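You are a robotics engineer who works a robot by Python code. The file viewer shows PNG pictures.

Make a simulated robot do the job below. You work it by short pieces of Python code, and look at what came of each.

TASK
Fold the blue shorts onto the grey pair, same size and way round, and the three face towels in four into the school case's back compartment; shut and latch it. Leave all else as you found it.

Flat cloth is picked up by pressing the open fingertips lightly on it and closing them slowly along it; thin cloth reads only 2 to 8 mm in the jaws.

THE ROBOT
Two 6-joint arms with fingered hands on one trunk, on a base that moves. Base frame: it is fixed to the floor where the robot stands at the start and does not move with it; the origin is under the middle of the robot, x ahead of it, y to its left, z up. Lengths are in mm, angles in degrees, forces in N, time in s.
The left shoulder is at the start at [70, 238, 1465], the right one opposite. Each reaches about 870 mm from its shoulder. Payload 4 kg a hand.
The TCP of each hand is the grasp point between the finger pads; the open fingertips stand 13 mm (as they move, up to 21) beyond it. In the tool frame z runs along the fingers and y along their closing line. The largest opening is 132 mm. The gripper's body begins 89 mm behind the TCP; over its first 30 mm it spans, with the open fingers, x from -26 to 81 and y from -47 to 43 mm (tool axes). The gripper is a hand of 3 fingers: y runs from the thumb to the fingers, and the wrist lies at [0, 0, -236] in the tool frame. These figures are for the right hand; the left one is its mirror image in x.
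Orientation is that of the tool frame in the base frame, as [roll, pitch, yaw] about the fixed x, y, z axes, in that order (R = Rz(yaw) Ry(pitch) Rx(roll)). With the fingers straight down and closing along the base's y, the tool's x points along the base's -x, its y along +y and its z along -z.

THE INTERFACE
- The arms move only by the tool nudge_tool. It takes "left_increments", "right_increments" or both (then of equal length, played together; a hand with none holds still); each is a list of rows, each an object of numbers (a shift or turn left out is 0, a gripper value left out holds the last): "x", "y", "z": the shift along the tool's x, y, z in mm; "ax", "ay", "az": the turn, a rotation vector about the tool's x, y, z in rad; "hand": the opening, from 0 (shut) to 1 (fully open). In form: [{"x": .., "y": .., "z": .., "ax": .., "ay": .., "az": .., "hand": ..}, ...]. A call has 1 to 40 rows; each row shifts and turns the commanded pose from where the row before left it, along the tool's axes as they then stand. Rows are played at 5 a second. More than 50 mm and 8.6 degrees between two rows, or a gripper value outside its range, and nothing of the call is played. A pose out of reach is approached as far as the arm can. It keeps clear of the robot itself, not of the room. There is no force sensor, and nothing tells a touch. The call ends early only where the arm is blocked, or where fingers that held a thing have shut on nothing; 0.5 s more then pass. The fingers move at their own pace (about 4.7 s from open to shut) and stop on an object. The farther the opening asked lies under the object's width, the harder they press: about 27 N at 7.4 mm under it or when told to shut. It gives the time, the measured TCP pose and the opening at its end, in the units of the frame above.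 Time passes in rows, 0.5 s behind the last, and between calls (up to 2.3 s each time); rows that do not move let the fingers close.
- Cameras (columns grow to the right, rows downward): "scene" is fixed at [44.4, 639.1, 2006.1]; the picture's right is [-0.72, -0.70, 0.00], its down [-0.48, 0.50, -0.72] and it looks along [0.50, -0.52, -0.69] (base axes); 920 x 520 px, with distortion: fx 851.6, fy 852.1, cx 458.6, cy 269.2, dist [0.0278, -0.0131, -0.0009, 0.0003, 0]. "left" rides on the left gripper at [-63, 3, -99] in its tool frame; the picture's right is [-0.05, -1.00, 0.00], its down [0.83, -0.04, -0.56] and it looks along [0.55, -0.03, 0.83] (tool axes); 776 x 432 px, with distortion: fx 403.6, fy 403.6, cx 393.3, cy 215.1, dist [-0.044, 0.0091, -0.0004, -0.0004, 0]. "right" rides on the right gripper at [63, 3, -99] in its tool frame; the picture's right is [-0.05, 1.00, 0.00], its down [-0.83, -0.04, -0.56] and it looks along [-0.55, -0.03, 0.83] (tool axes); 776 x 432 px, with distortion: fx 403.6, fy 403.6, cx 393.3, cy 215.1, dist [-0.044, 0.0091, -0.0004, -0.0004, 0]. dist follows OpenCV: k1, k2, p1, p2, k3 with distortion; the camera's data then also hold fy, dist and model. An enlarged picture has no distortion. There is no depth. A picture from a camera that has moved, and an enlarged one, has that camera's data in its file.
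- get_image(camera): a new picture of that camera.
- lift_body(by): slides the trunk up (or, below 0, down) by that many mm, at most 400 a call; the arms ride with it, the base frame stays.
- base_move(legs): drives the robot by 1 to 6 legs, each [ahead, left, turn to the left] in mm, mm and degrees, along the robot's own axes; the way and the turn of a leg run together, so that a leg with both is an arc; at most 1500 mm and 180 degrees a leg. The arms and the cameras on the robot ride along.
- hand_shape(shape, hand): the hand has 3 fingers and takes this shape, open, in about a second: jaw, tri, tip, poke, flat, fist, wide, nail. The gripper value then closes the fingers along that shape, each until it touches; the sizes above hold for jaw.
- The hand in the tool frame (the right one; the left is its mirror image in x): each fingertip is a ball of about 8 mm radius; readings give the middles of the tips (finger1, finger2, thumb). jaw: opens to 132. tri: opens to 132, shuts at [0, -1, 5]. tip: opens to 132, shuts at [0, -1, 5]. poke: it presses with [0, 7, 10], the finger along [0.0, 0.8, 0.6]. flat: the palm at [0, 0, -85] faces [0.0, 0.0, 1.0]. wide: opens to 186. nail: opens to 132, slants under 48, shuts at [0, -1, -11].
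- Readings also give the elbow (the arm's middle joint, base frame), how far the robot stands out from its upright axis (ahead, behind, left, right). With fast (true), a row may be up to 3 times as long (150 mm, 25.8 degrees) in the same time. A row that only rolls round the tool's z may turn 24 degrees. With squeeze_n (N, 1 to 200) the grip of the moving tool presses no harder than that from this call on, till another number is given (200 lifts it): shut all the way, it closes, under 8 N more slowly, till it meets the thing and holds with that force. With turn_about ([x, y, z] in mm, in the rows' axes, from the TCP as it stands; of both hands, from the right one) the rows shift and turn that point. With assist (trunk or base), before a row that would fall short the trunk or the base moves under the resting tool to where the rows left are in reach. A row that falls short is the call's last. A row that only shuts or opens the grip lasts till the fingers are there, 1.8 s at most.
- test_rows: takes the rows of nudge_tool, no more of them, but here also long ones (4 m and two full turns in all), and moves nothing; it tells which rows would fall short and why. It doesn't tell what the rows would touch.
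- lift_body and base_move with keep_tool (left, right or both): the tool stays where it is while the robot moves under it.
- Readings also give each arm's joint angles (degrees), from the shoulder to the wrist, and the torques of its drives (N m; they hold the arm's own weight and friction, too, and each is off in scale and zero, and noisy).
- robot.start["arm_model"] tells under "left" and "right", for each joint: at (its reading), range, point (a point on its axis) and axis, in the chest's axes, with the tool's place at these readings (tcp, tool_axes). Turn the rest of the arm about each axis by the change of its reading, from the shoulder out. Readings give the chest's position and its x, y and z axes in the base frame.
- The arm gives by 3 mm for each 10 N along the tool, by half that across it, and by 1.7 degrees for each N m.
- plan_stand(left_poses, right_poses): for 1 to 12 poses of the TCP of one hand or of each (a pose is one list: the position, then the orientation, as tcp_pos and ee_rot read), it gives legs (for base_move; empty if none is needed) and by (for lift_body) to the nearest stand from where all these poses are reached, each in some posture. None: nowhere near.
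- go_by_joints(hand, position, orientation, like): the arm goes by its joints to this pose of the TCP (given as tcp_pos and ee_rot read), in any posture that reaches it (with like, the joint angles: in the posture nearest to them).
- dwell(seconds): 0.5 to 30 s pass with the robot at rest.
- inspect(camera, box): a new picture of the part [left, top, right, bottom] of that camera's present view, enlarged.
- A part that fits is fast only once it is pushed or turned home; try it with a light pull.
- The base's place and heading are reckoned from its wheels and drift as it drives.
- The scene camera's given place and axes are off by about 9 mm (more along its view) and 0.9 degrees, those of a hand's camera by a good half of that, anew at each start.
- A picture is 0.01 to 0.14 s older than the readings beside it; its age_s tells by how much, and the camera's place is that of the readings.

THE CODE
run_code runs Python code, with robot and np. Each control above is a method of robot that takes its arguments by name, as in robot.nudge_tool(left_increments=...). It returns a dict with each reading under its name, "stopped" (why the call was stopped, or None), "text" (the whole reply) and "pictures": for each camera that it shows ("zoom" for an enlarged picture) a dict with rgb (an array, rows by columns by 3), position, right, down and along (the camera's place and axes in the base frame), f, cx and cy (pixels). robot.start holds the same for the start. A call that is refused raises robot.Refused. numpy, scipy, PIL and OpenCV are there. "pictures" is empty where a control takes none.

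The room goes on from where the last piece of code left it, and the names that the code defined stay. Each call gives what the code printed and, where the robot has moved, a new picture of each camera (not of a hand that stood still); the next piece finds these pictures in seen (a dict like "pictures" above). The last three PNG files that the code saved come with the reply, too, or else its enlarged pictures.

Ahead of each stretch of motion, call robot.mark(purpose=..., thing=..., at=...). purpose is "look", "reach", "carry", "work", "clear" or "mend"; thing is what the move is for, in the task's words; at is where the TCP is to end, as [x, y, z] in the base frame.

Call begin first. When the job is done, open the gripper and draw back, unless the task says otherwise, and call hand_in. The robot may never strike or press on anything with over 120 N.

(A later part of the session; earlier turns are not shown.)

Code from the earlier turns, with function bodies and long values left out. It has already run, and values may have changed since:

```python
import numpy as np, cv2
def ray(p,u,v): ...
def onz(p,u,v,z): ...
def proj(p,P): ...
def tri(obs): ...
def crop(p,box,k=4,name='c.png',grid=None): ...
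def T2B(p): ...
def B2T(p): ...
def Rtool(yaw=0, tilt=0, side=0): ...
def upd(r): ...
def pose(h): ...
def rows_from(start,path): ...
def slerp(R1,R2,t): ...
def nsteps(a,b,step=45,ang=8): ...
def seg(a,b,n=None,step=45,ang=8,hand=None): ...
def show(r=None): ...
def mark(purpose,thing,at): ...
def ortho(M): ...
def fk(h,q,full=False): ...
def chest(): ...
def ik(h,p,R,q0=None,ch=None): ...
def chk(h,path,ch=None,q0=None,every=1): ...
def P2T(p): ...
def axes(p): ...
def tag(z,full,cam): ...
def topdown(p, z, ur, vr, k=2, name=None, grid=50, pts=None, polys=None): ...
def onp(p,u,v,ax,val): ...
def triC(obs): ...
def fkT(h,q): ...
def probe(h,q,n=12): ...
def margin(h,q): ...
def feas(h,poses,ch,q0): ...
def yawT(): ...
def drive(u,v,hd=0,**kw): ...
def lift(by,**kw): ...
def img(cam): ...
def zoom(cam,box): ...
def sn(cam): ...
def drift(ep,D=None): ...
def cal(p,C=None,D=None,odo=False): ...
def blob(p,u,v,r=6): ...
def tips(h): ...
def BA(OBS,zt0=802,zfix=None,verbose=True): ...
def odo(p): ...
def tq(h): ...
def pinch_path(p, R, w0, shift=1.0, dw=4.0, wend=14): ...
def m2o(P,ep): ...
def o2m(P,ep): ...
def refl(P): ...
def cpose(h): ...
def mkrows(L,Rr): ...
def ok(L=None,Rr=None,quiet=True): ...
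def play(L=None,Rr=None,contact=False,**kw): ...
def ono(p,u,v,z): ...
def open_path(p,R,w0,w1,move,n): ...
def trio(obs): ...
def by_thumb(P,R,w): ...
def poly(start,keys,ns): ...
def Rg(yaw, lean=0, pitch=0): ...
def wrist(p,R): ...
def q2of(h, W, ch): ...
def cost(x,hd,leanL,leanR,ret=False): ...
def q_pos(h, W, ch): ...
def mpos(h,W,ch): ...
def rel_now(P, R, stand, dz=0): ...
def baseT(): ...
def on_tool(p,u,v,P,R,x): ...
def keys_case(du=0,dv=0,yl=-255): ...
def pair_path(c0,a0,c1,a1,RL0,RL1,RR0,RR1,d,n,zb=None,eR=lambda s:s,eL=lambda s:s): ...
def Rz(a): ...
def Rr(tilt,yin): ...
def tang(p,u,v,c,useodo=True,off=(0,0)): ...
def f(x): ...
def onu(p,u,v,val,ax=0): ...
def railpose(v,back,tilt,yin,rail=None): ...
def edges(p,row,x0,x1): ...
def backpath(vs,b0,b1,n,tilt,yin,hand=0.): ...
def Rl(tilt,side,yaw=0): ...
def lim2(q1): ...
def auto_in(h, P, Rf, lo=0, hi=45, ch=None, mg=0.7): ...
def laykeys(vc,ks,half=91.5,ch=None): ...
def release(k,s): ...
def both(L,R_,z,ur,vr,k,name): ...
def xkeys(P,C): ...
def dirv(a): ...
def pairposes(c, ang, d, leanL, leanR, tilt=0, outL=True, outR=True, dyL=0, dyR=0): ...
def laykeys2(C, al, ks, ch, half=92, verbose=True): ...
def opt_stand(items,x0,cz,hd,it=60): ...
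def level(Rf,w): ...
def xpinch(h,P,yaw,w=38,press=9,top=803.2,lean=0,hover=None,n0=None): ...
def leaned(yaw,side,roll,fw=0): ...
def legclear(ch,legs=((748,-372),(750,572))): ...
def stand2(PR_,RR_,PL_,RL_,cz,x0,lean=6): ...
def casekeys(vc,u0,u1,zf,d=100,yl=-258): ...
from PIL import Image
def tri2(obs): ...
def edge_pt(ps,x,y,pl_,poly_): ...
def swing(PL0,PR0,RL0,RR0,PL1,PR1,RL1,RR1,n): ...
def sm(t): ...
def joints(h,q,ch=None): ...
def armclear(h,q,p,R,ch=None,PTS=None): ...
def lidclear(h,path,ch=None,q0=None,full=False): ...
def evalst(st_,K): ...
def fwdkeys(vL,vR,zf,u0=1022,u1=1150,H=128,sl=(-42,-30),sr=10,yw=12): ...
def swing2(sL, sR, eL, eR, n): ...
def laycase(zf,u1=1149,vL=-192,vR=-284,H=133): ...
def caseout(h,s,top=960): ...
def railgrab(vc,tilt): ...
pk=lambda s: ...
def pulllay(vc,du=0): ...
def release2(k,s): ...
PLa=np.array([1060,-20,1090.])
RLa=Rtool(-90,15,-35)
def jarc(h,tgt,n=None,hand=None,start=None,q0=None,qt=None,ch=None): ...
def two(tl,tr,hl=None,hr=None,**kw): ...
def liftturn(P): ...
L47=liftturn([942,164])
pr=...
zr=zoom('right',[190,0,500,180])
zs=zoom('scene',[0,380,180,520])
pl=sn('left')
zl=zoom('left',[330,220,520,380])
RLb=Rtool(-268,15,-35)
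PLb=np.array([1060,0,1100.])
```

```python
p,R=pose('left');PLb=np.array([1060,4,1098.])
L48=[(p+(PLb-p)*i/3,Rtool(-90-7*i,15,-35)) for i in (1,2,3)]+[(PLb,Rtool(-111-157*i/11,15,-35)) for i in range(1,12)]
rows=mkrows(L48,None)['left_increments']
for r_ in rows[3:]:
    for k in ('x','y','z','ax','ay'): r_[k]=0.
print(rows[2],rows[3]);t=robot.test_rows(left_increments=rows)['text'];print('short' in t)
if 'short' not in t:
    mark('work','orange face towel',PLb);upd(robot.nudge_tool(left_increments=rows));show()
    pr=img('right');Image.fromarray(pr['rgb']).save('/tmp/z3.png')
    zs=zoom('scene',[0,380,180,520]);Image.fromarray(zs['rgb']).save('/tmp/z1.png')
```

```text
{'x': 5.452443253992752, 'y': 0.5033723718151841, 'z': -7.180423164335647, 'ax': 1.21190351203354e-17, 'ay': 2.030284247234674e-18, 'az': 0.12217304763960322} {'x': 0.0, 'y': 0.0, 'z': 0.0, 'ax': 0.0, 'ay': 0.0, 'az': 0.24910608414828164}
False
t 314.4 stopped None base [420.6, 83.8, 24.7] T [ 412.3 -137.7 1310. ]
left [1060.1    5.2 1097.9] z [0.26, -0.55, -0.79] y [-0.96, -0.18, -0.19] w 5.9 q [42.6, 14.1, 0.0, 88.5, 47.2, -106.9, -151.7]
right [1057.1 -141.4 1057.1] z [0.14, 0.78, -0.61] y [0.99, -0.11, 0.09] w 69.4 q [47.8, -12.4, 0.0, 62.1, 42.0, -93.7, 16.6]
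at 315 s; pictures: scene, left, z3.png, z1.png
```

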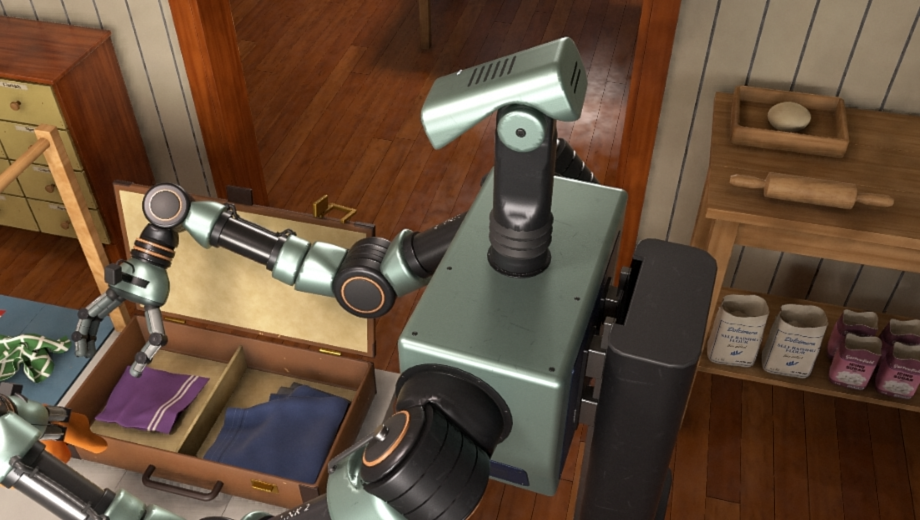

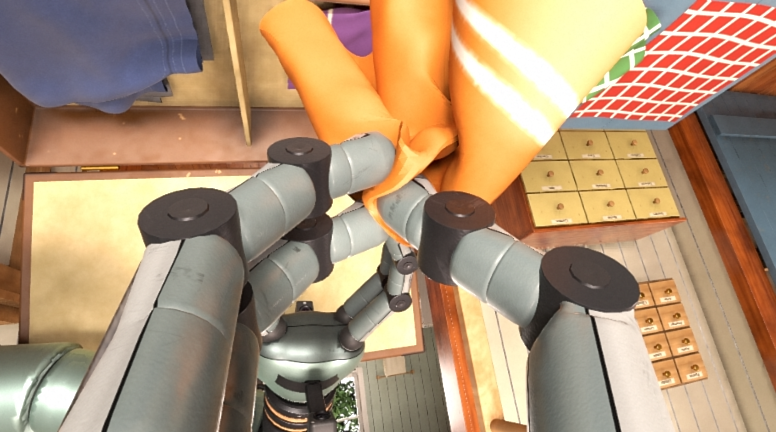

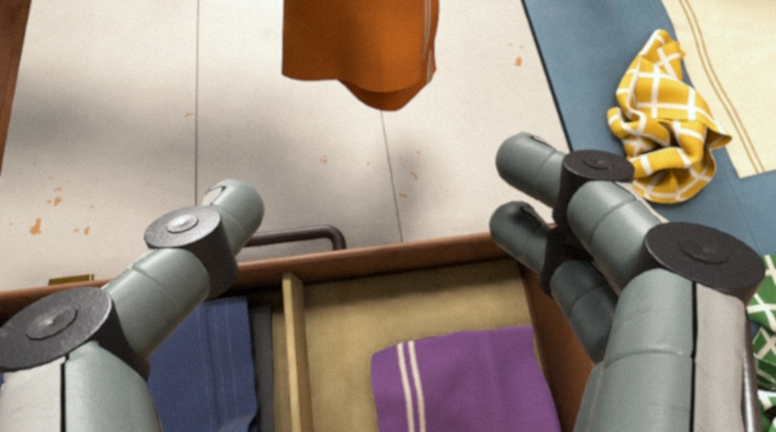

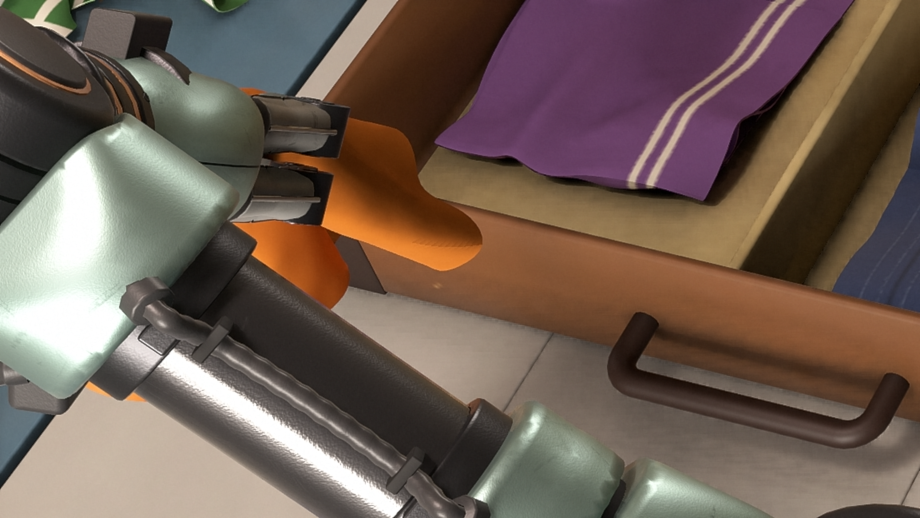

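```python
PLb=np.array([1075,0,1105.]);RLb=Rtool(-270,20,12)
L49=seg(pose('left'),(PLb,RLb),7);chk('left',L49,every=3)
if ok(L49,None):
    mark('work','orange face towel',PLb);play(L49,None)
    pr=img('right');Image.fromarray(pr['rgb']).save('/tmp/z3.png')
    zs=zoom('scene',[0,340,200,500]);Image.fromarray(zs['rgb']).save('/tmp/z1.png')
```

```text
0 [1062.3    4.5 1098.9] [  44.7   10.2   88.1   37.2 -110.6 -155. ] err 0.0
2 [1066.5    3.  1100.9] [  47.2    2.2   87.8   16.3 -115.  -163.8] err 5.2
3 [1068.6    2.2 1102. ] [  48.    -2.1   86.8    5.  -115.  -169. ] err 10.2
4 [1070.8    1.5 1103. ] [  49.    -6.    85.3   -5.4 -115.  -172. ] err 13.9
5 [1072.9    0.7 1104. ] [  51.3   -9.5   81.1  -14.2 -115.  -172. ] err 32.3
6 [1075.    0. 1105.] [  54.1  -13.6   73.5  -25.  -111.7 -172. ] err 47.7
['left hand would fall short: row 4, 5, 6, 7 (row 4: joint 5 at its end (1 is at the shoulder); short by 2.0 mm and 6.0 degrees; another posture of the arm reaches the last pose; with assist the robot looks for a place from which the rows are in reach)']
at 316 s; pictures: scene
```

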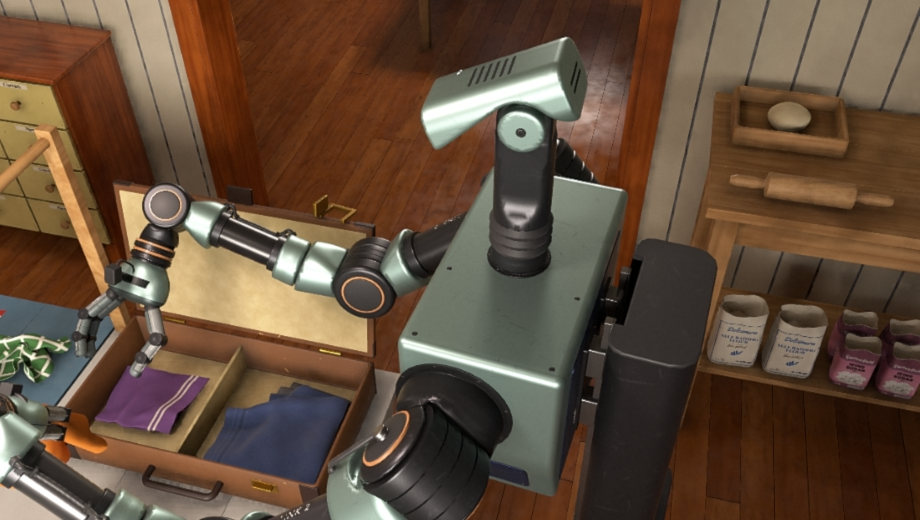

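```python
PLb=np.array([1135,5,1080.]);RLb=Rtool(-259,21,12)
L49=seg(pose('left'),(PLb,RLb),7);chk('left',L49,every=2)
if ok(L49,None):
    mark('work','orange face towel',PLb);play(L49,None)
    pr=img('right');Image.fromarray(pr['rgb']).save('/tmp/z3.png')
    zs=zoom('scene',[0,340,200,500]);Image.fromarray(zs['rgb']).save('/tmp/z1.png')
```

```text
0 [1070.8    5.2 1095.3] [  45.1   10.1   86.3   36.7 -108.9 -154.6] err 0.0
2 [1092.2    5.1 1090.2] [  48.8    2.5   82.4   15.7 -110.4 -160.6] err 0.0
4 [1113.6    5.1 1085.1] [  52.1   -4.5   75.8   -4.3 -107.7 -165.6] err 0.0
6 [1135.    5. 1080.] [  55.6  -10.1   65.8  -21.8 -101.9 -166.9] err 0.0
t 317.9 stopped None base [420.7, 83.8, 24.7] T [ 412.7 -139.1 1309.9]
left [1134.9    3.7 1080.3] z [0.35, 0.2, -0.91] y [-0.92, -0.12, -0.38] w 5.6 q [55.2, -10.3, 0.0, 66.9, -22.1, -102.7, -167.1]
right [1057.4 -142.5 1057.1] z [0.14, 0.78, -0.61] y [0.99, -0.11, 0.09] w 69.4 q [47.8, -12.5, 0.0, 62.3, 41.9, -93.7, 16.6]
at 318 s; pictures: scene, left, z3.png, z1.png
```

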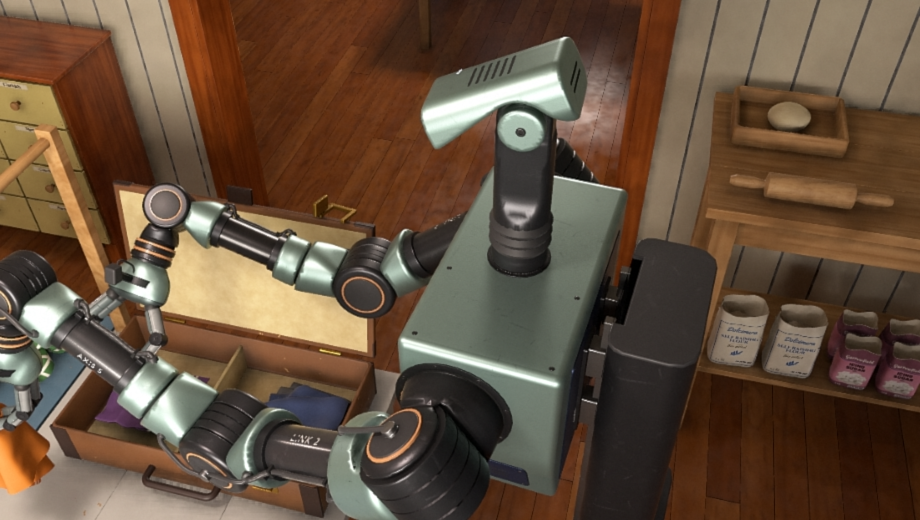

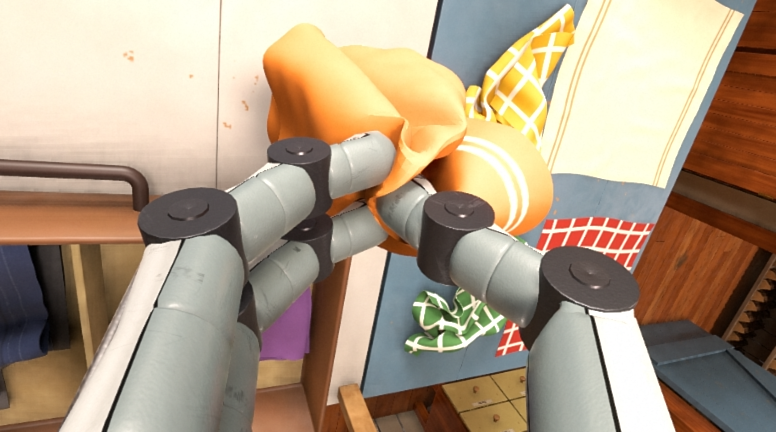

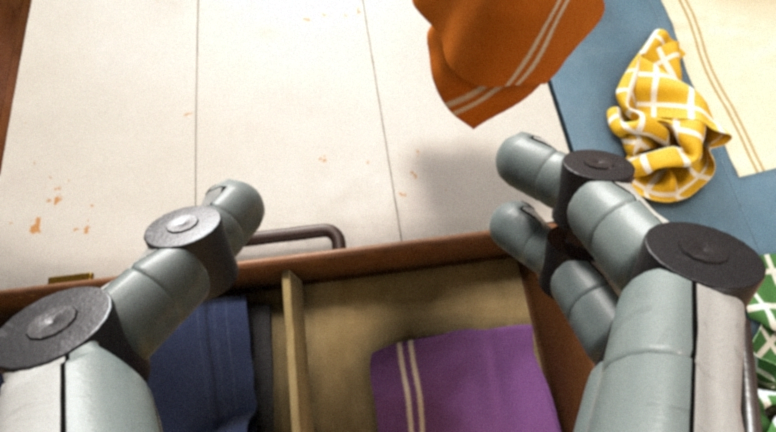

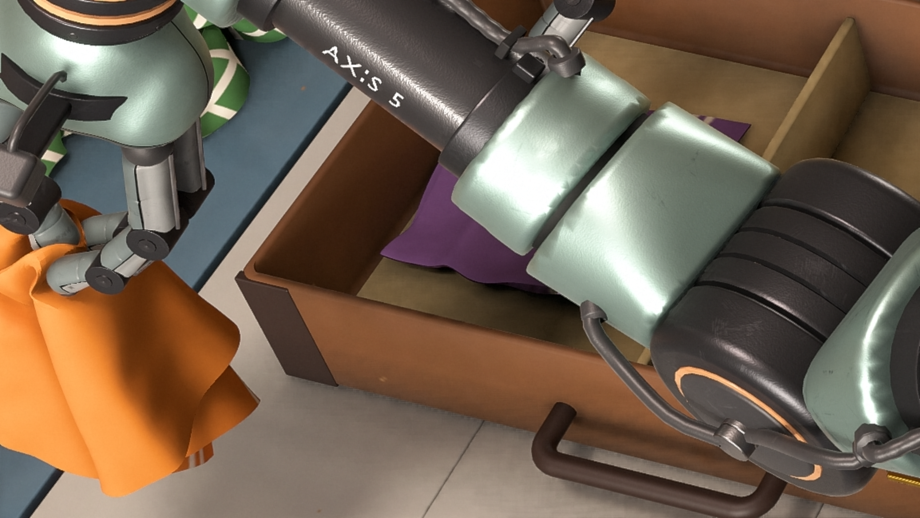

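```python
pl=sn('left')
print('A',tri2([(pl,305,24),(zs,113,494)]),tri2([(pl,265,58),(zs,185,468)]),'corner',tri2([(pr,475,127),(zs,258,400)]))
zl=zoom('left',[240,0,580,270]);Image.fromarray(zl['rgb']).save('/tmp/z2.png')
zr=zoom('right',[390,0,630,140]);Image.fromarray(zr['rgb']).save('/tmp/z3.png')
zs2=zoom('scene',[0,400,100,500]);Image.fromarray(zs2['rgb']).save('/tmp/z1.png')
```

```text
A (array([1127.5,   51.3,  966.6]), [2.1, 2.1]) (array([1109.3,   31.4,  962.9]), [0.4, 0.4]) corner (array([1144.7,  -36.7,  905. ]), [3.8, 3.8])
at 321 s; pictures: z2.png, z3.png, z1.png
```

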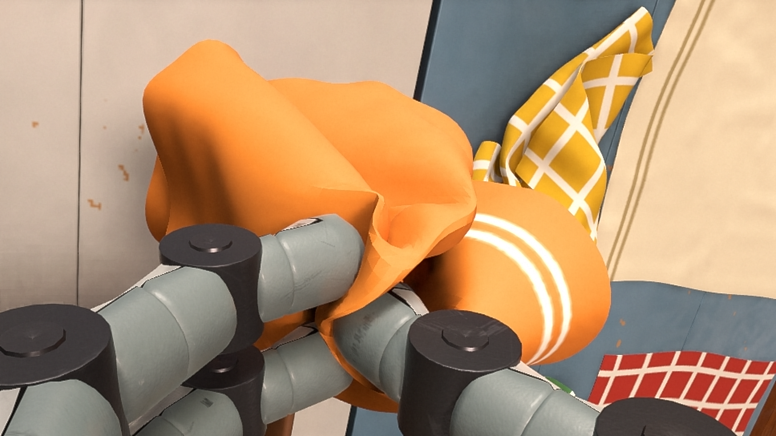

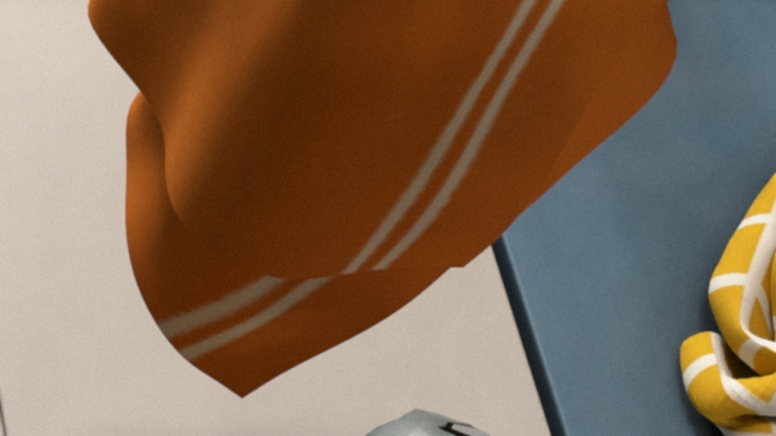

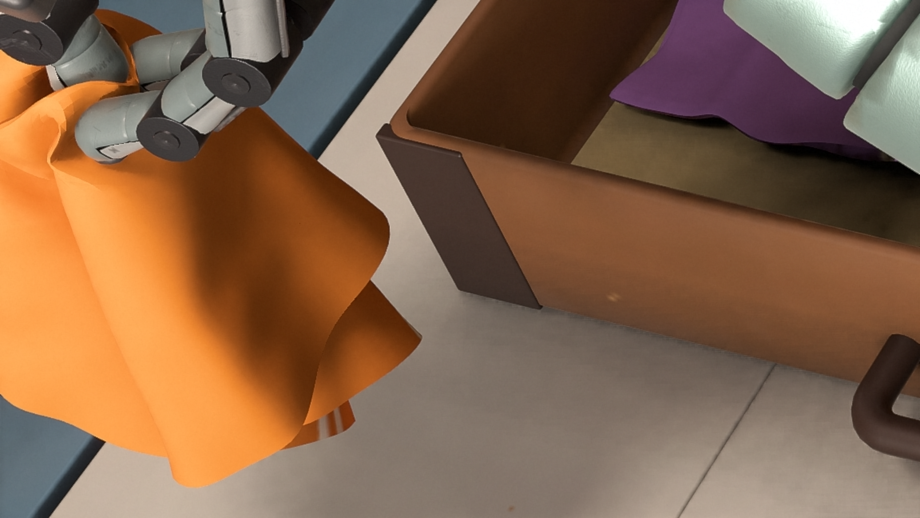

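```python
def rollpath(P0,P1,a0,a1,n):
    return [(np.array(P0)+(np.array(P1)-np.array(P0))*i/n,Rtool(*(np.array(a0)+(np.array(a1)-np.array(a0))*i/n))) for i in range(1,n+1)]
PLb=np.array([1100,-10,1085.])
L50=rollpath(pose('left')[0],PLb,(-259,21,12),(-245,14,-30),6)+rollpath(PLb,PLb,(-245,14,-30),(-170,14,-30),9)
if ok(L50,None):
    mark('mend','orange face towel',PLb);play(L50,None)
    pr=img('right');Image.fromarray(pr['rgb']).save('/tmp/z3.png')
    zs=zoom('scene',[0,360,200,520]);Image.fromarray(zs['rgb']).save('/tmp/z1.png')
```

```text
t 324.1 stopped None base [420.7, 83.8, 24.7] T [ 412.5 -137.9 1310. ]
left [1099.5   -8.8 1084.6] z [0.24, -0.49, -0.84] y [0.17, -0.83, 0.53] w 4.8 q [49.6, 8.4, 0.0, 75.7, 36.1, -105.4, -60.6]
right [1057.2 -141.5 1057.1] z [0.14, 0.78, -0.61] y [0.99, -0.11, 0.09] w 69.4 q [47.8, -12.5, 0.0, 62.2, 42.0, -93.7, 16.6]
at 325 s; pictures: scene, left, z3.png, z1.png
```

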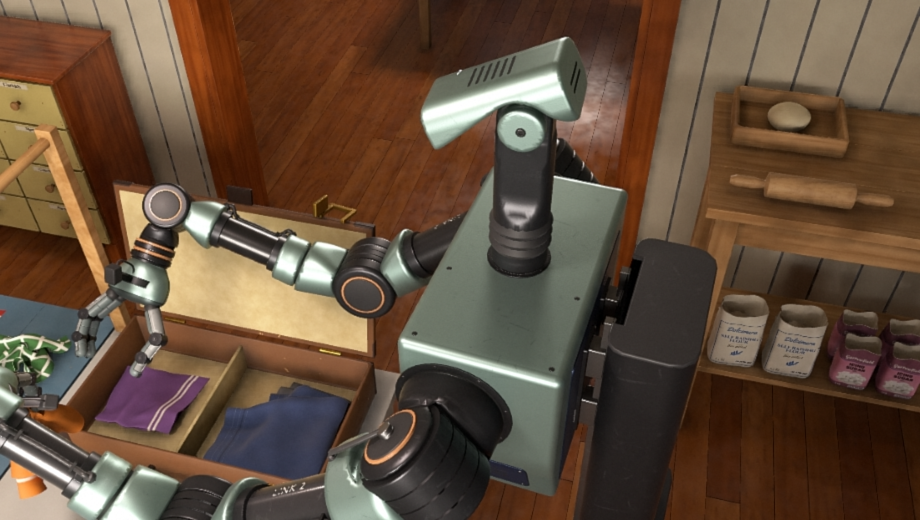

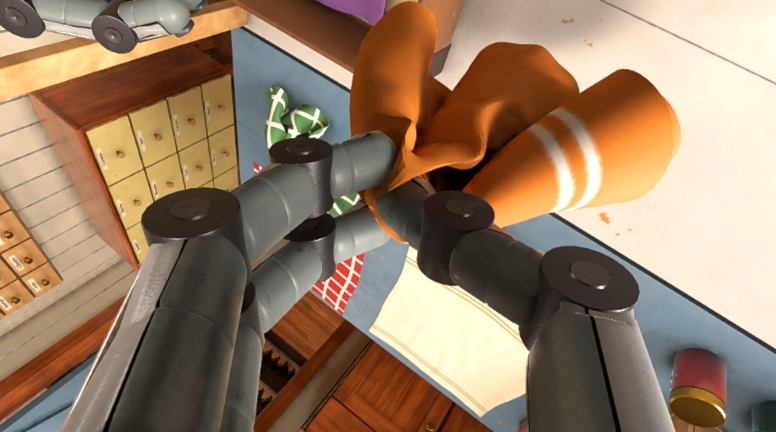

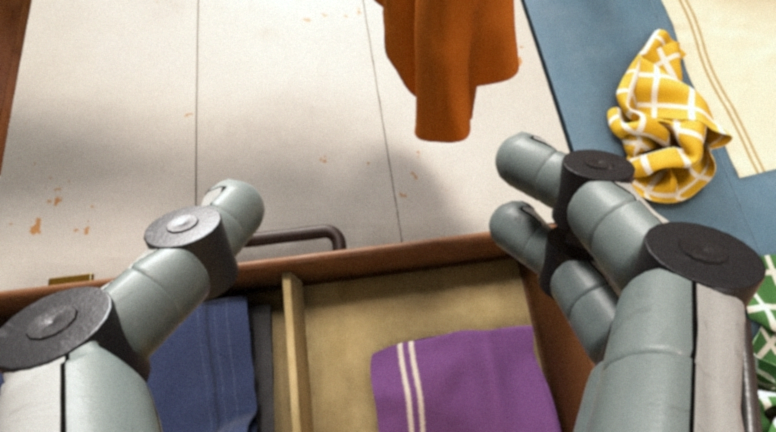

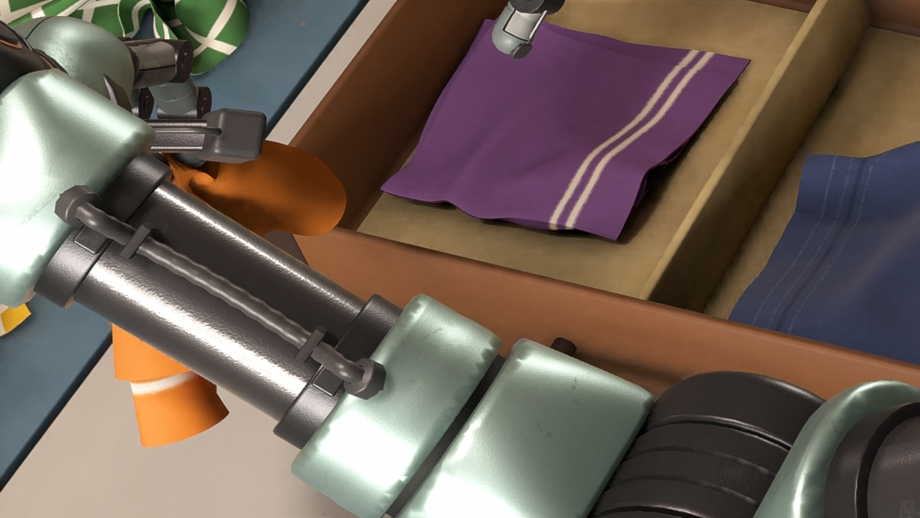

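```python
pl=sn('left')
zl=zoom('left',[330,0,600,200]);Image.fromarray(zl['rgb']).save('/tmp/z2.png')
zr=zoom('right',[340,0,560,160]);Image.fromarray(zr['rgb']).save('/tmp/z3.png')
print(tri2([(pl,410,3),(pr,443,141)]),tri2([(zs,325,232),(pr,443,141)]),tri2([(zs,345,205),(pr,443,135)]))
for x,y in [(305,150),(250,135),(335,180)]: print(edge_pt(zs,x,y,pr,[(443,141),(443,60),(443,0)]))
for x,y in [(385,10),(360,50),(352,100)]: print('l',edge_pt(pl,x,y,pr,[(443,141),(443,60),(443,0)]))
```

```text
(array([1098.3,  -78.2,  969. ]), [6.2, 6.2]) (array([1108.3,  -69. ,  954.6]), [0.3, 0.3]) (array([1101.2,  -75.6,  970.2]), [4.1, 4.1])
(array([1097.7,  -71. , 1016.9]), [0.1, 0.1])
(array([1098.9,  -53.4, 1047.4]), [3.3, 3.3])
(array([1102. ,  -81.9,  979.6]), [0.2, 0.2])
l (array([1098.2,  -84.1,  982. ]), [2.9, 2.9])
l (array([1097. ,  -67.8, 1024. ]), [0.1, 0.1])
l (array([1099.6,  -52.4, 1046.9]), [3.9, 3.9])
at 326 s; pictures: z2.png, z3.png
```

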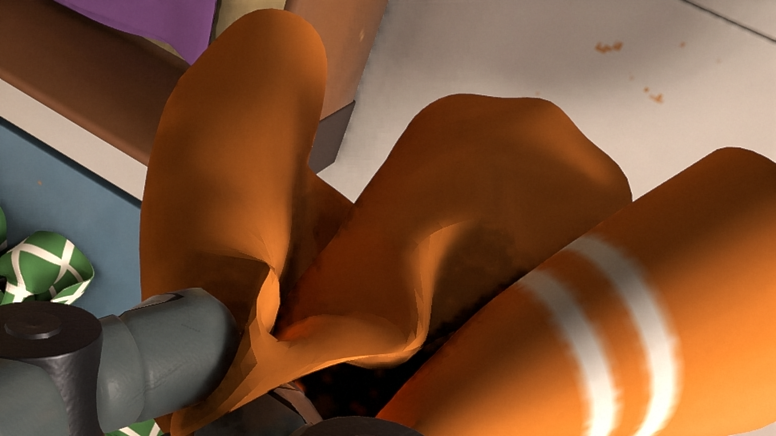

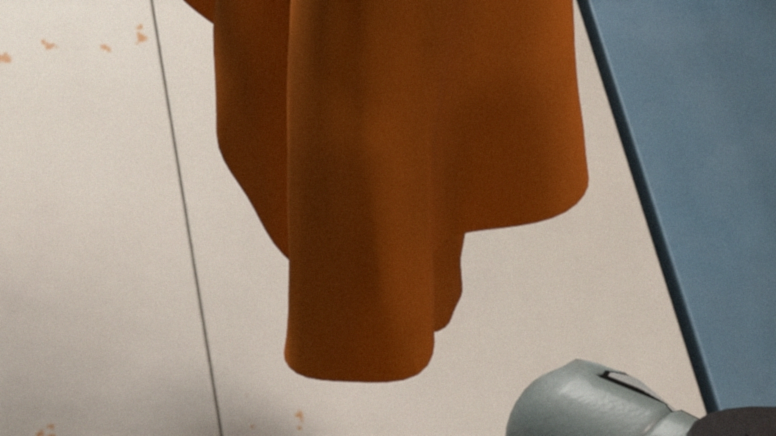

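```python
RG=Rtool(-90,9,62);PG=np.array([1100,-66,995.])
R51=poly(pose('right'),[(PG-RG[:,2]*45,RG,56/132),(PG,RG,48/132)],[3,4])
print(lidclear('right',R51,full=True));chk('right',R51,every=3)
if ok(None,R51) and lidclear('right',R51)>10:
    mark('mend','orange face towel',PG);play(None,R51)
    pl=img('left');Image.fromarray(pl['rgb']).save('/tmp/z2.png')
```

```text
(32, 'elbow', 1)
0 [1069.1 -129.4 1043.4] [ 49.9 -12.1  53.4  45.7 -87.7  12.6] err 0.0
3 [1094.7  -95.4 1010.6] [ 60.3 -12.4  23.5  56.7 -72.9  -2.2] err 0.0
5 [1098.2  -75.8 1000.2] [ 65.8 -13.9  10.8  59.3 -67.   -7.8] err 4.3
6 [1100.  -66.  995.] [ 65.3 -14.7  10.8  59.  -65.6  -7.8] err 8.3
['right hand would fall short: row 6, 7 (row 6: the arm is stretched; short by 9.0 mm and 0.0 degrees; the last pose is in reach with the trunk moved by -50.0 mm; with assist the robot looks for a place from which the rows are in reach)']
at 326 s; pictures: scene
```

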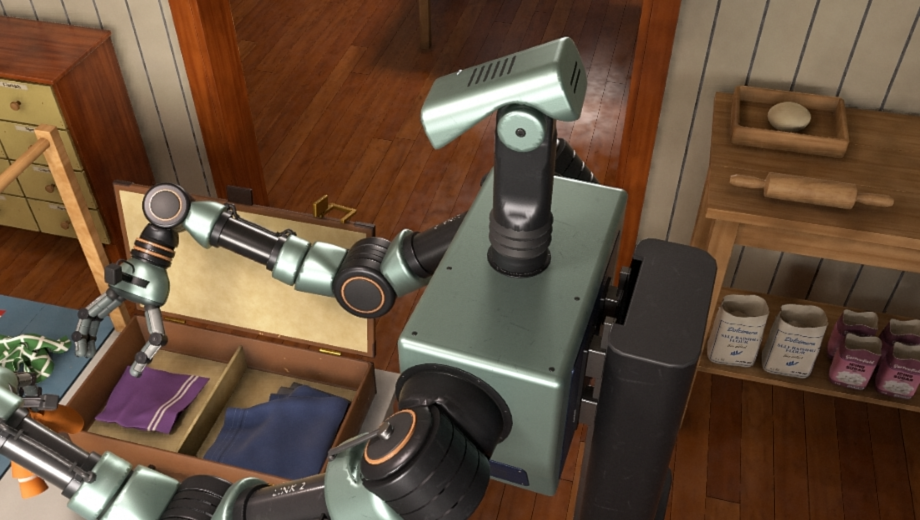

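```python
RG=Rtool(-90,17,60);PG=np.array([1099,-66,995.])
R51=poly(pose('right'),[(PG-RG[:,2]*45,RG,56/132),(PG,RG,48/132)],[3,4])
print(lidclear('right',R51,full=True));chk('right',R51,every=3)
if ok(None,R51) and lidclear('right',R51)>10:
    mark('mend','orange face towel',PG);play(None,R51)
    pl=img('left');Image.fromarray(pl['rgb']).save('/tmp/z2.png')
```

```text
(37, 'elbow', 0)
0 [1066.7 -128.8 1043.6] [ 46.7 -13.   59.3  43.2 -87.3  14.5] err 0.0
3 [1089.1  -94.  1011.1] [ 45.3 -15.1  51.   46.5 -73.    8.8] err 0.0
6 [1099.  -66.  995.] [ 49.8 -17.   39.4  47.5 -66.5   4.7] err 0.0
t 328.1 stopped None base [420.7, 83.8, 24.7] T [ 412.6 -137.8 1310. ]
left [1099.6   -8.7 1084.4] z [0.24, -0.49, -0.84] y [0.16, -0.83, 0.53] w 4.8 q [49.6, 8.4, 0.0, 75.6, 36.1, -105.4, -60.8]
right [1099.5  -65.5  995.3] z [0.29, 0.83, -0.48] y [0.96, -0.25, 0.15] w 46.5 q [48.8, -17.2, 0.0, 41.6, 46.8, -67.2, 5.3]
at 328 s; pictures: scene, right, z2.png
```

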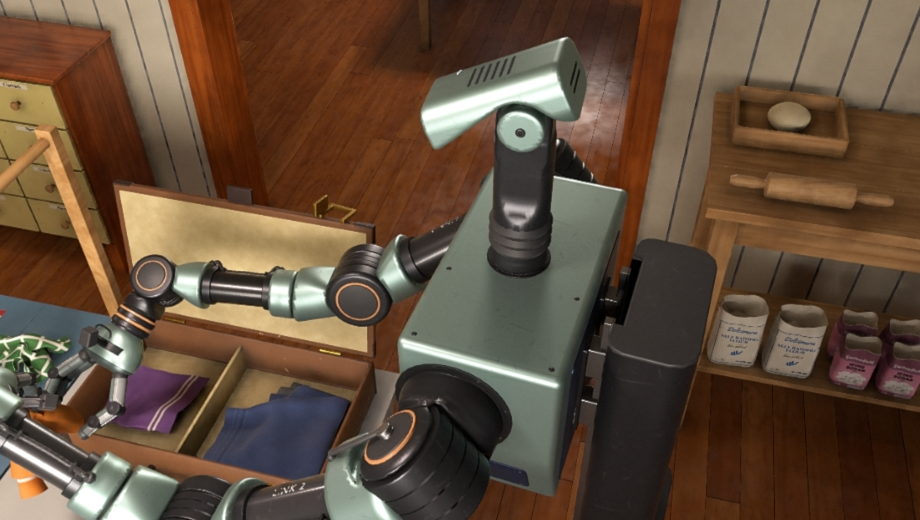

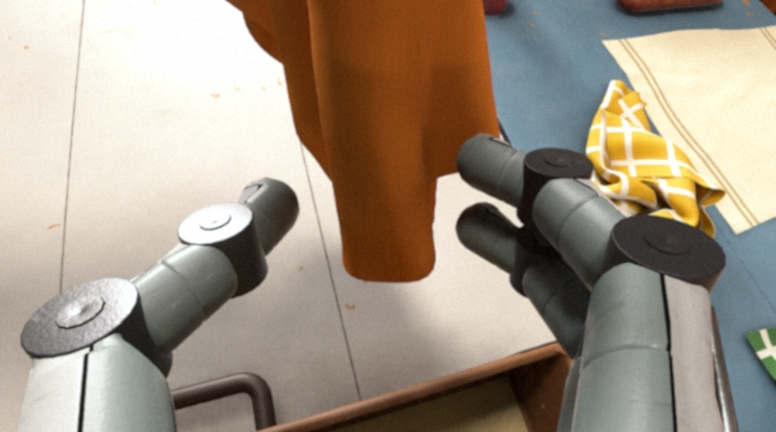

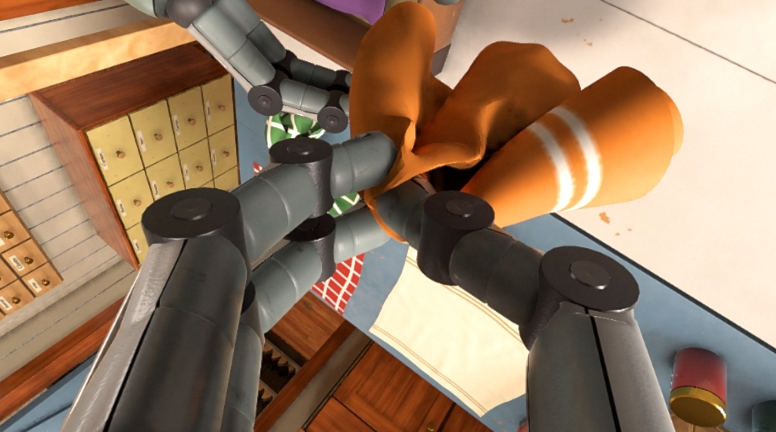

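```python
pr2=sn('right');p,R=pose('right')
X,e=tri2([(pr2,388,281),(pl,410,3)]);print(X,e,R.T@(X-p))
Rc=[(p+R[:,2]*min(2,i*.5),R,max(0,w)/132) for i,w in enumerate([41,35,29,23,16,0,0,0,0])]
mark('mend','orange face towel',Rc[-1][0]);play(None,Rc)
PA=np.array([1105,-50,1195.]);RA=Rtool(-90,28,32)
pL,RL_=pose('left')
R52=seg(pose('right'),(PA,RA),9)
L52=rollpath(pL,[1100,48,1175],(-170,14,-30),(-125,22,-38),9)
L52=[(P,R,(None if i<7 else 30/132)) for i,(P,R) in enumerate(L52)]
L52+=[(P,R,60/132) for P,R in rollpath([1100,48,1175],[1095,85,1180],(-125,22,-38),(-110,20,-42),3)+rollpath([1095,85,1180],[1085,150,1040],(-110,20,-42),(-90,14,-56),6)]
print([round(float(np.linalg.norm(a[0]-b[0]))) for a,b in zip(L52,R52)]);chk('left',L52,every=4);chk('right',R52,every=4);print(ok(L52,R52),lidclear('right',R52))
```

```text
[1098.3  -80.   963.5] [4.3, 4.3] [-34.7  -2.3   2.8]
t 331.3 stopped None base [420.7, 83.8, 24.7] T [ 412.6 -137.8 1310. ]
left [1099.5   -8.7 1084.3] z [0.24, -0.49, -0.84] y [0.16, -0.83, 0.53] w 4.8 q [49.6, 8.4, 0.0, 75.6, 36.1, -105.4, -60.9]
right [1100.   -64.5  993.8] z [0.29, 0.83, -0.48] y [0.96, -0.25, 0.15] w 8.1 q [49.0, -17.3, 0.0, 40.9, 46.9, -66.8, 5.0]
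[99, 93, 88, 85, 84, 86, 89, 94, 100]
0 [1099.6   -2.4 1094.4] [  50.1    9.5   75.6   37.6 -105.1  -55.2] err 0.0
4 [1099.8   22.8 1134.7] [  50.9   14.7   79.3   45.2 -104.8  -31.6] err 0.0
8 [1100.   48. 1175.] [  52.1   20.1   81.7   52.4 -103.4   -8.1] err 0.0
12 [1093.3   95.8 1156.7] [  49.9   28.5   75.4   66.1 -100.     6.1] err 0.0
16 [1086.7  139.2 1063.3] [ 44.1  32.8  58.5  78.6 -94.    2.8] err 0.0
17 [1085.  150. 1040.] [ 44.9  32.9  51.2  80.3 -94.1   0.1] err 0.0
0 [1100.6  -62.9 1016.2] [ 48.7 -18.8  46.3  40.8 -69.    9.9] err 0.0
3 [1102.2  -58.1 1083.2] [ 51.7 -23.   56.3  26.1 -77.   19.3] err 7.5
4 [1102.8  -56.5 1105.6] [ 55.1 -23.   55.3  24.3 -79.1  20.6] err 18.4
5 [1103.3  -54.8 1127.9] [ 59.  -23.   53.6  22.7 -81.   21.8] err 28.5
6 [1103.9  -53.2 1150.3] [ 63.3 -23.   51.2  21.2 -82.6  22.9] err 38.0
7 [1104.4  -51.6 1172.6] [ 68.1 -23.   47.7  19.9 -83.7  23.8] err 46.7
8 [1105.  -50. 1195.] [ 73.7 -23.   42.8  18.8 -84.2  24.6] err 54.5
["right hand would fall short: row 1, 2, 3, 4, 5, 6, 7, 8, 9 (row 1: the arm would meet the robot's body; short by 8.0 mm and 1.0 degrees; no clear posture reaches the last pose from here; it does with the base 0.0 mm ahead and 100.0 to the left and the trunk moved by -150.0; with assist the robot looks for a place from which the rows are in reach)"]
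False 75
at 332 s; pictures: scene, right
```

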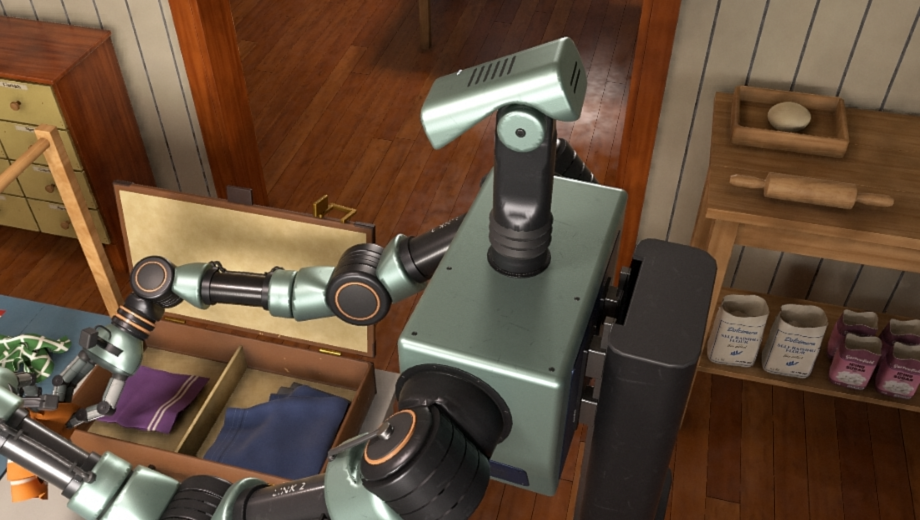

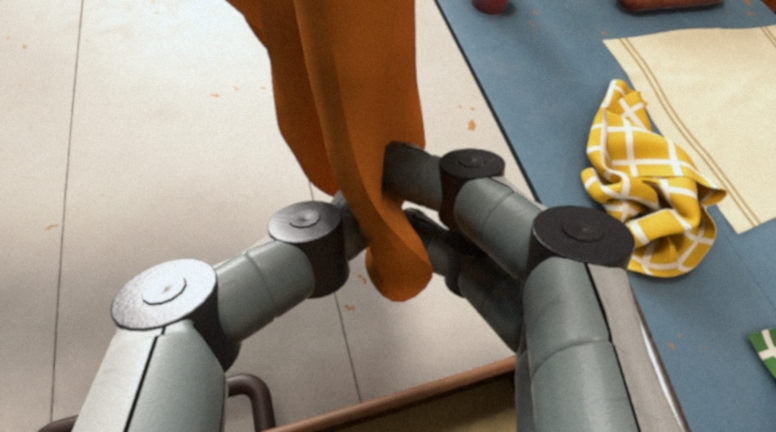

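```python
PA=np.array([1105,-140,1205.]);RA=Rtool(-90,28,34)
R52=seg(pose('right'),(PA,RA),9);pL=pose('left')[0];P1=[1100,-42,1185]
L52=rollpath(pL,P1,(-170,14,-30),(-125,22,-38),9)
L52=[(P,R,(None if i<7 else 30/132)) for i,(P,R) in enumerate(L52)]
L52+=[(P,R,60/132) for P,R in rollpath(P1,[1095,-5,1190],(-125,22,-38),(-110,20,-42),3)+rollpath([1095,-5,1190],[1085,60,1050],(-110,20,-42),(-90,14,-56),6)]
print([round(float(np.linalg.norm(a[0]-b[0]))) for a,b in zip(L52,R52)])
if ok(L52,R52) and lidclear('right',R52)>10:
    mark('mend','orange face towel',PA);play(L52,R52)
    zs=zoom('scene',[0,280,260,480]);Image.fromarray(zs['rgb']).save('/tmp/z1.png')
```

```text
[99, 93, 88, 85, 84, 86, 89, 94, 100]
["right hand would fall short: row 2, 3, 4, 5, 6, 7 (row 2: the arm would meet the robot's body; short by 19.0 mm and 2.0 degrees; the last pose is in reach with the trunk moved by -50.0 mm; with assist the robot looks for a place from which the rows are in reach)"]
at 334 s; pictures: scene
```

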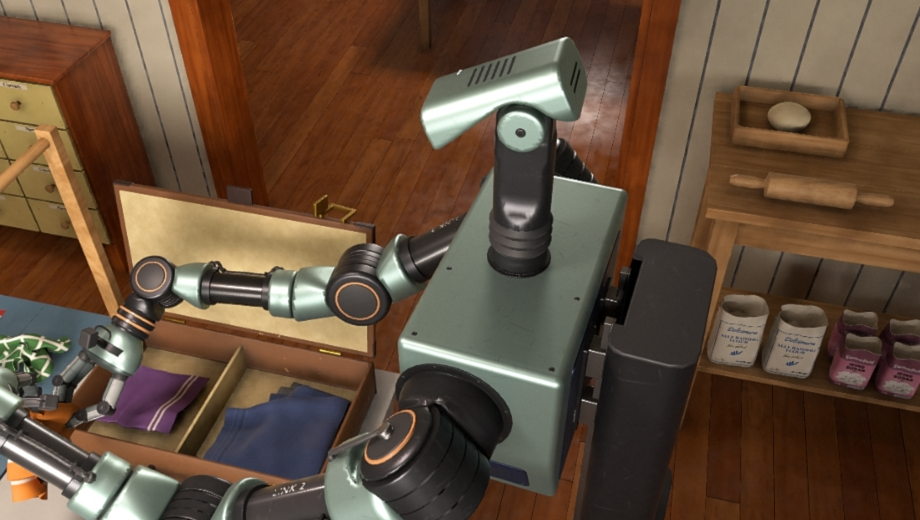

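```python
PA=np.array([1110,-165,1205.]);RA=Rtool(-90,24,36)
R52=poly(pose('right'),[(np.array([1103,-118,1070.]),Rtool(-90,19,53)),(PA,RA)],[4,5]);P1=[1105,-67,1185]
Pm=[1102,-42,1125]
L52=rollpath(pL,Pm,(-170,14,-30),(-150,18,-34),4)+rollpath(Pm,P1,(-150,18,-34),(-125,22,-38),5)
L52=[(P,R,(None if i<7 else 30/132)) for i,(P,R) in enumerate(L52)]
P2=[1100,-30,1190]
L52+=[(P,R,60/132) for P,R in rollpath(P1,P2,(-125,22,-38),(-110,20,-42),3)+rollpath(P2,[1090,35,1050],(-110,20,-42),(-90,14,-56),6)]
print([round(float(np.linalg.norm(a[0]-b[0]))) for a,b in zip(L52,R52)]);chk('right',R52,every=2)
if ok(L52,R52) and lidclear('right',R52)>10:
    mark('mend','orange face towel',PA);play(L52,R52)
    zs=zoom('scene',[0,280,260,480]);Image.fromarray(zs['rgb']).save('/tmp/z1.png')
```

```text
[102, 98, 95, 94, 90, 88, 90, 94, 100]
0 [1100.7  -77.9 1012.8] [ 48.8 -16.8  45.6  44.2 -70.    8.5] err 0.0
2 [1102.2 -104.6 1051. ] [ 48.8 -15.9  55.   39.5 -77.1  14.6] err 0.0
4 [1104.4 -127.4 1097. ] [ 51.3 -15.8  61.8  33.9 -84.2  19.6] err 0.0
6 [1107.2 -146.2 1151. ] [ 56.7 -16.4  65.4  27.1 -91.4  23.3] err 0.0
8 [1110. -165. 1205.] [ 63.8 -16.8  65.4  21.3 -97.5  24.8] err 0.0
t 340.9 stopped None base [420.7, 83.8, 24.7] T [ 412.4 -137.7 1310. ]
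left [1090.2   35.  1050.9] z [0.24, -0.8, -0.54] y [0.97, 0.2, 0.13] w 59.1 q [40.1, 22.7, 0.0, 68.1, 73.2, -89.7, 14.0]
right [1109.8 -165.2 1205.7] z [0.4, 0.54, -0.74] y [0.91, -0.24, 0.33] w 5.6 q [63.5, -16.9, 0.0, 66.4, 21.3, -98.3, 25.1]
at 341 s; pictures: scene, right, left, z1.png
```

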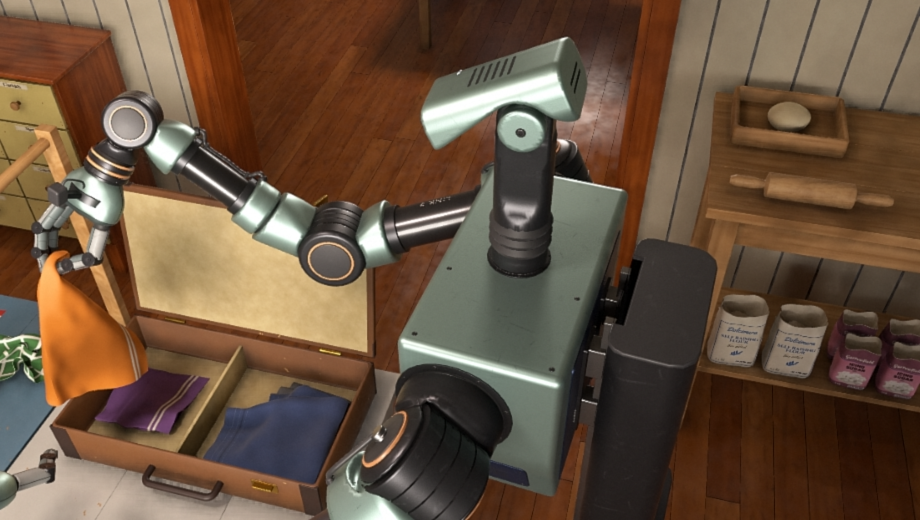

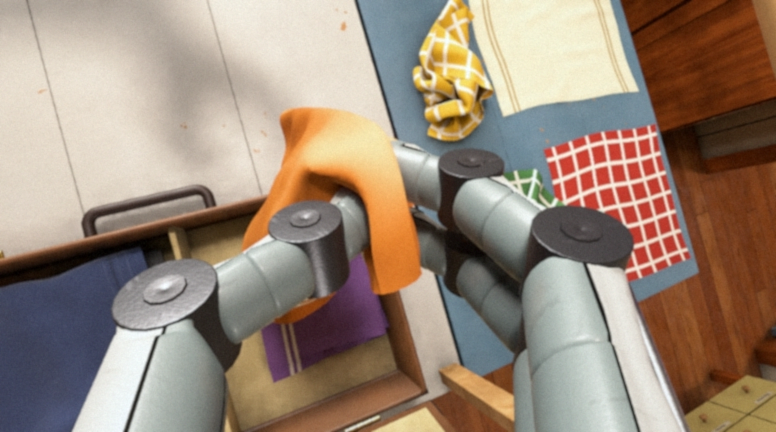

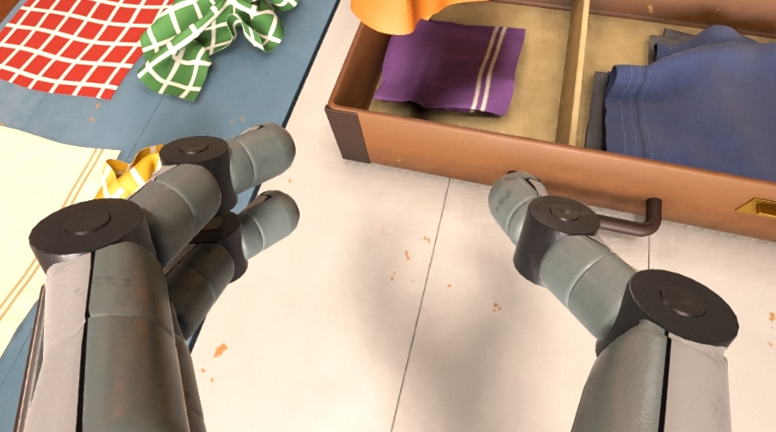

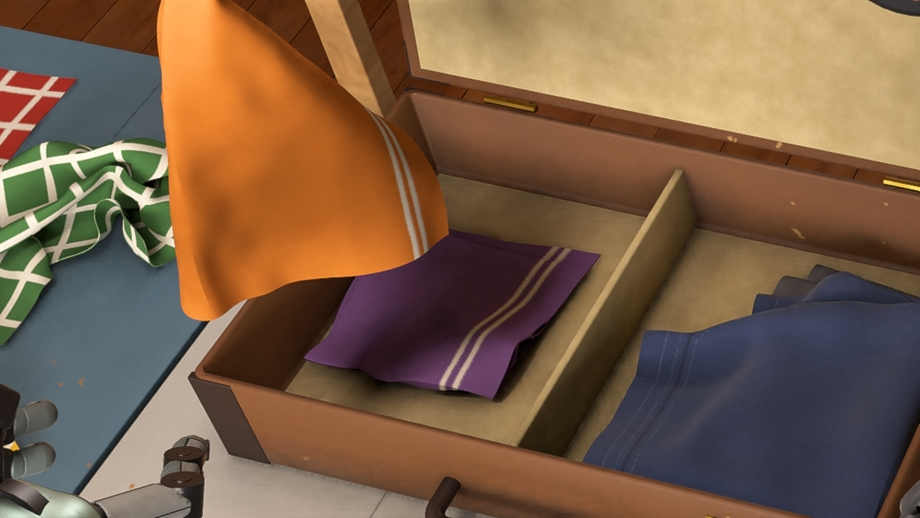

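```python
pl=sn('left');pr=sn('right')
zl=zoom('left',[320,0,520,100]);Image.fromarray(zl['rgb']).save('/tmp/z2.png')
zs2=zoom('scene',[10,230,180,420]);Image.fromarray(zs2['rgb']).save('/tmp/z1.png')
zr=zoom('right',[220,90,460,330]);Image.fromarray(zr['rgb']).save('/tmp/z3.png')
print(tri2([(pl,395,34),(zs,200,319)]),tri2([(pr,288,112),(zs,198,315)]))
```

```text
(array([1118.6,  -64.4, 1021.3]), [2.6, 2.6]) (array([1121.5,  -70.5, 1020.5]), [3.1, 3.1])
at 344 s; pictures: z2.png, z1.png, z3.png
```

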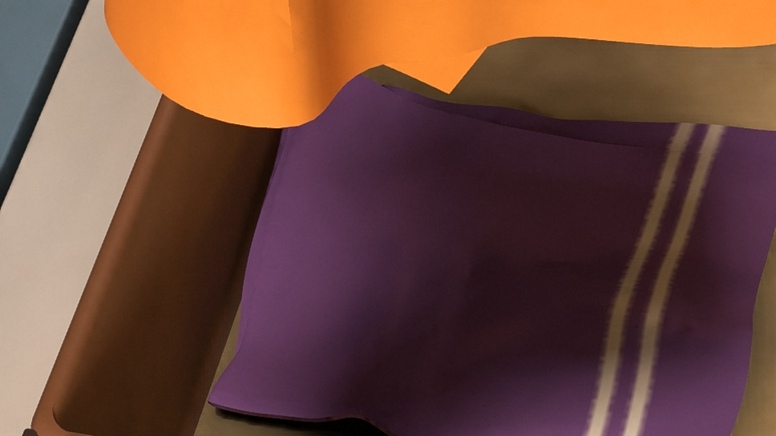

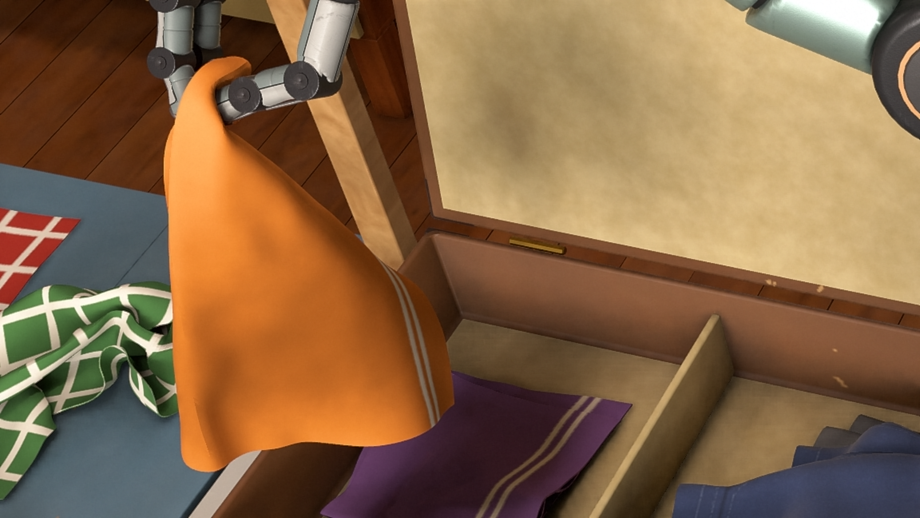

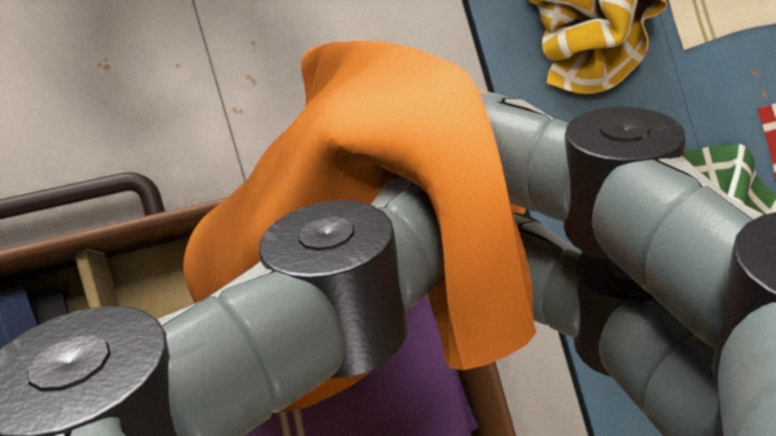

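```python
zl3=zoom('left',[330,0,630,168]);Image.fromarray(zl3['rgb']).save('/tmp/z2.png')
poly_l=[(105,10),(125,65),(170,105),(230,124),(290,128),(325,112),(358,74),(385,64),(490,46),(560,37),(660,42),(776,46)]
pts=[]
for x,y in [(184,460),(200,471),(222,467),(245,455),(270,448),(300,443),(340,446),(380,445),(410,438)]:
    X,e=edge_pt(zs2,x,y,zl,poly_l);pts.append(X);print((x,y),X,e)
print(np.cumsum([np.linalg.norm(b-a) for a,b in zip(pts[:-1],pts[1:])]))
```

```text
(184, 460) [1138.4  -69.1 1023.3] [0.1, 0.1]
(200, 471) [1127.8  -66.4 1020.5] [0.0, 0.0]
(222, 467) [1127.4  -79.2 1008.3] [0.0, 0.0]
(245, 455) [1137.9 -103.9  985.1] [0.1, 0.1]
(270, 448) [1139.9 -122.3  968.2] [0.0, 0.0]
(300, 443) [1105.5 -112.7  995.2] [0.0, 0.0]
(340, 446) [1081.  -114.7  998. ] [0.1, 0.1]
(380, 445) [1065.2 -125.7  990.3] [0.0, 0.0]
(410, 438) [1061.3 -143.5  976.1] [0.0, 0.0]
[ 11.2  28.9  64.4  89.5 134.2 159.  179.7 202.8]
at 346 s; pictures: z2.png
```

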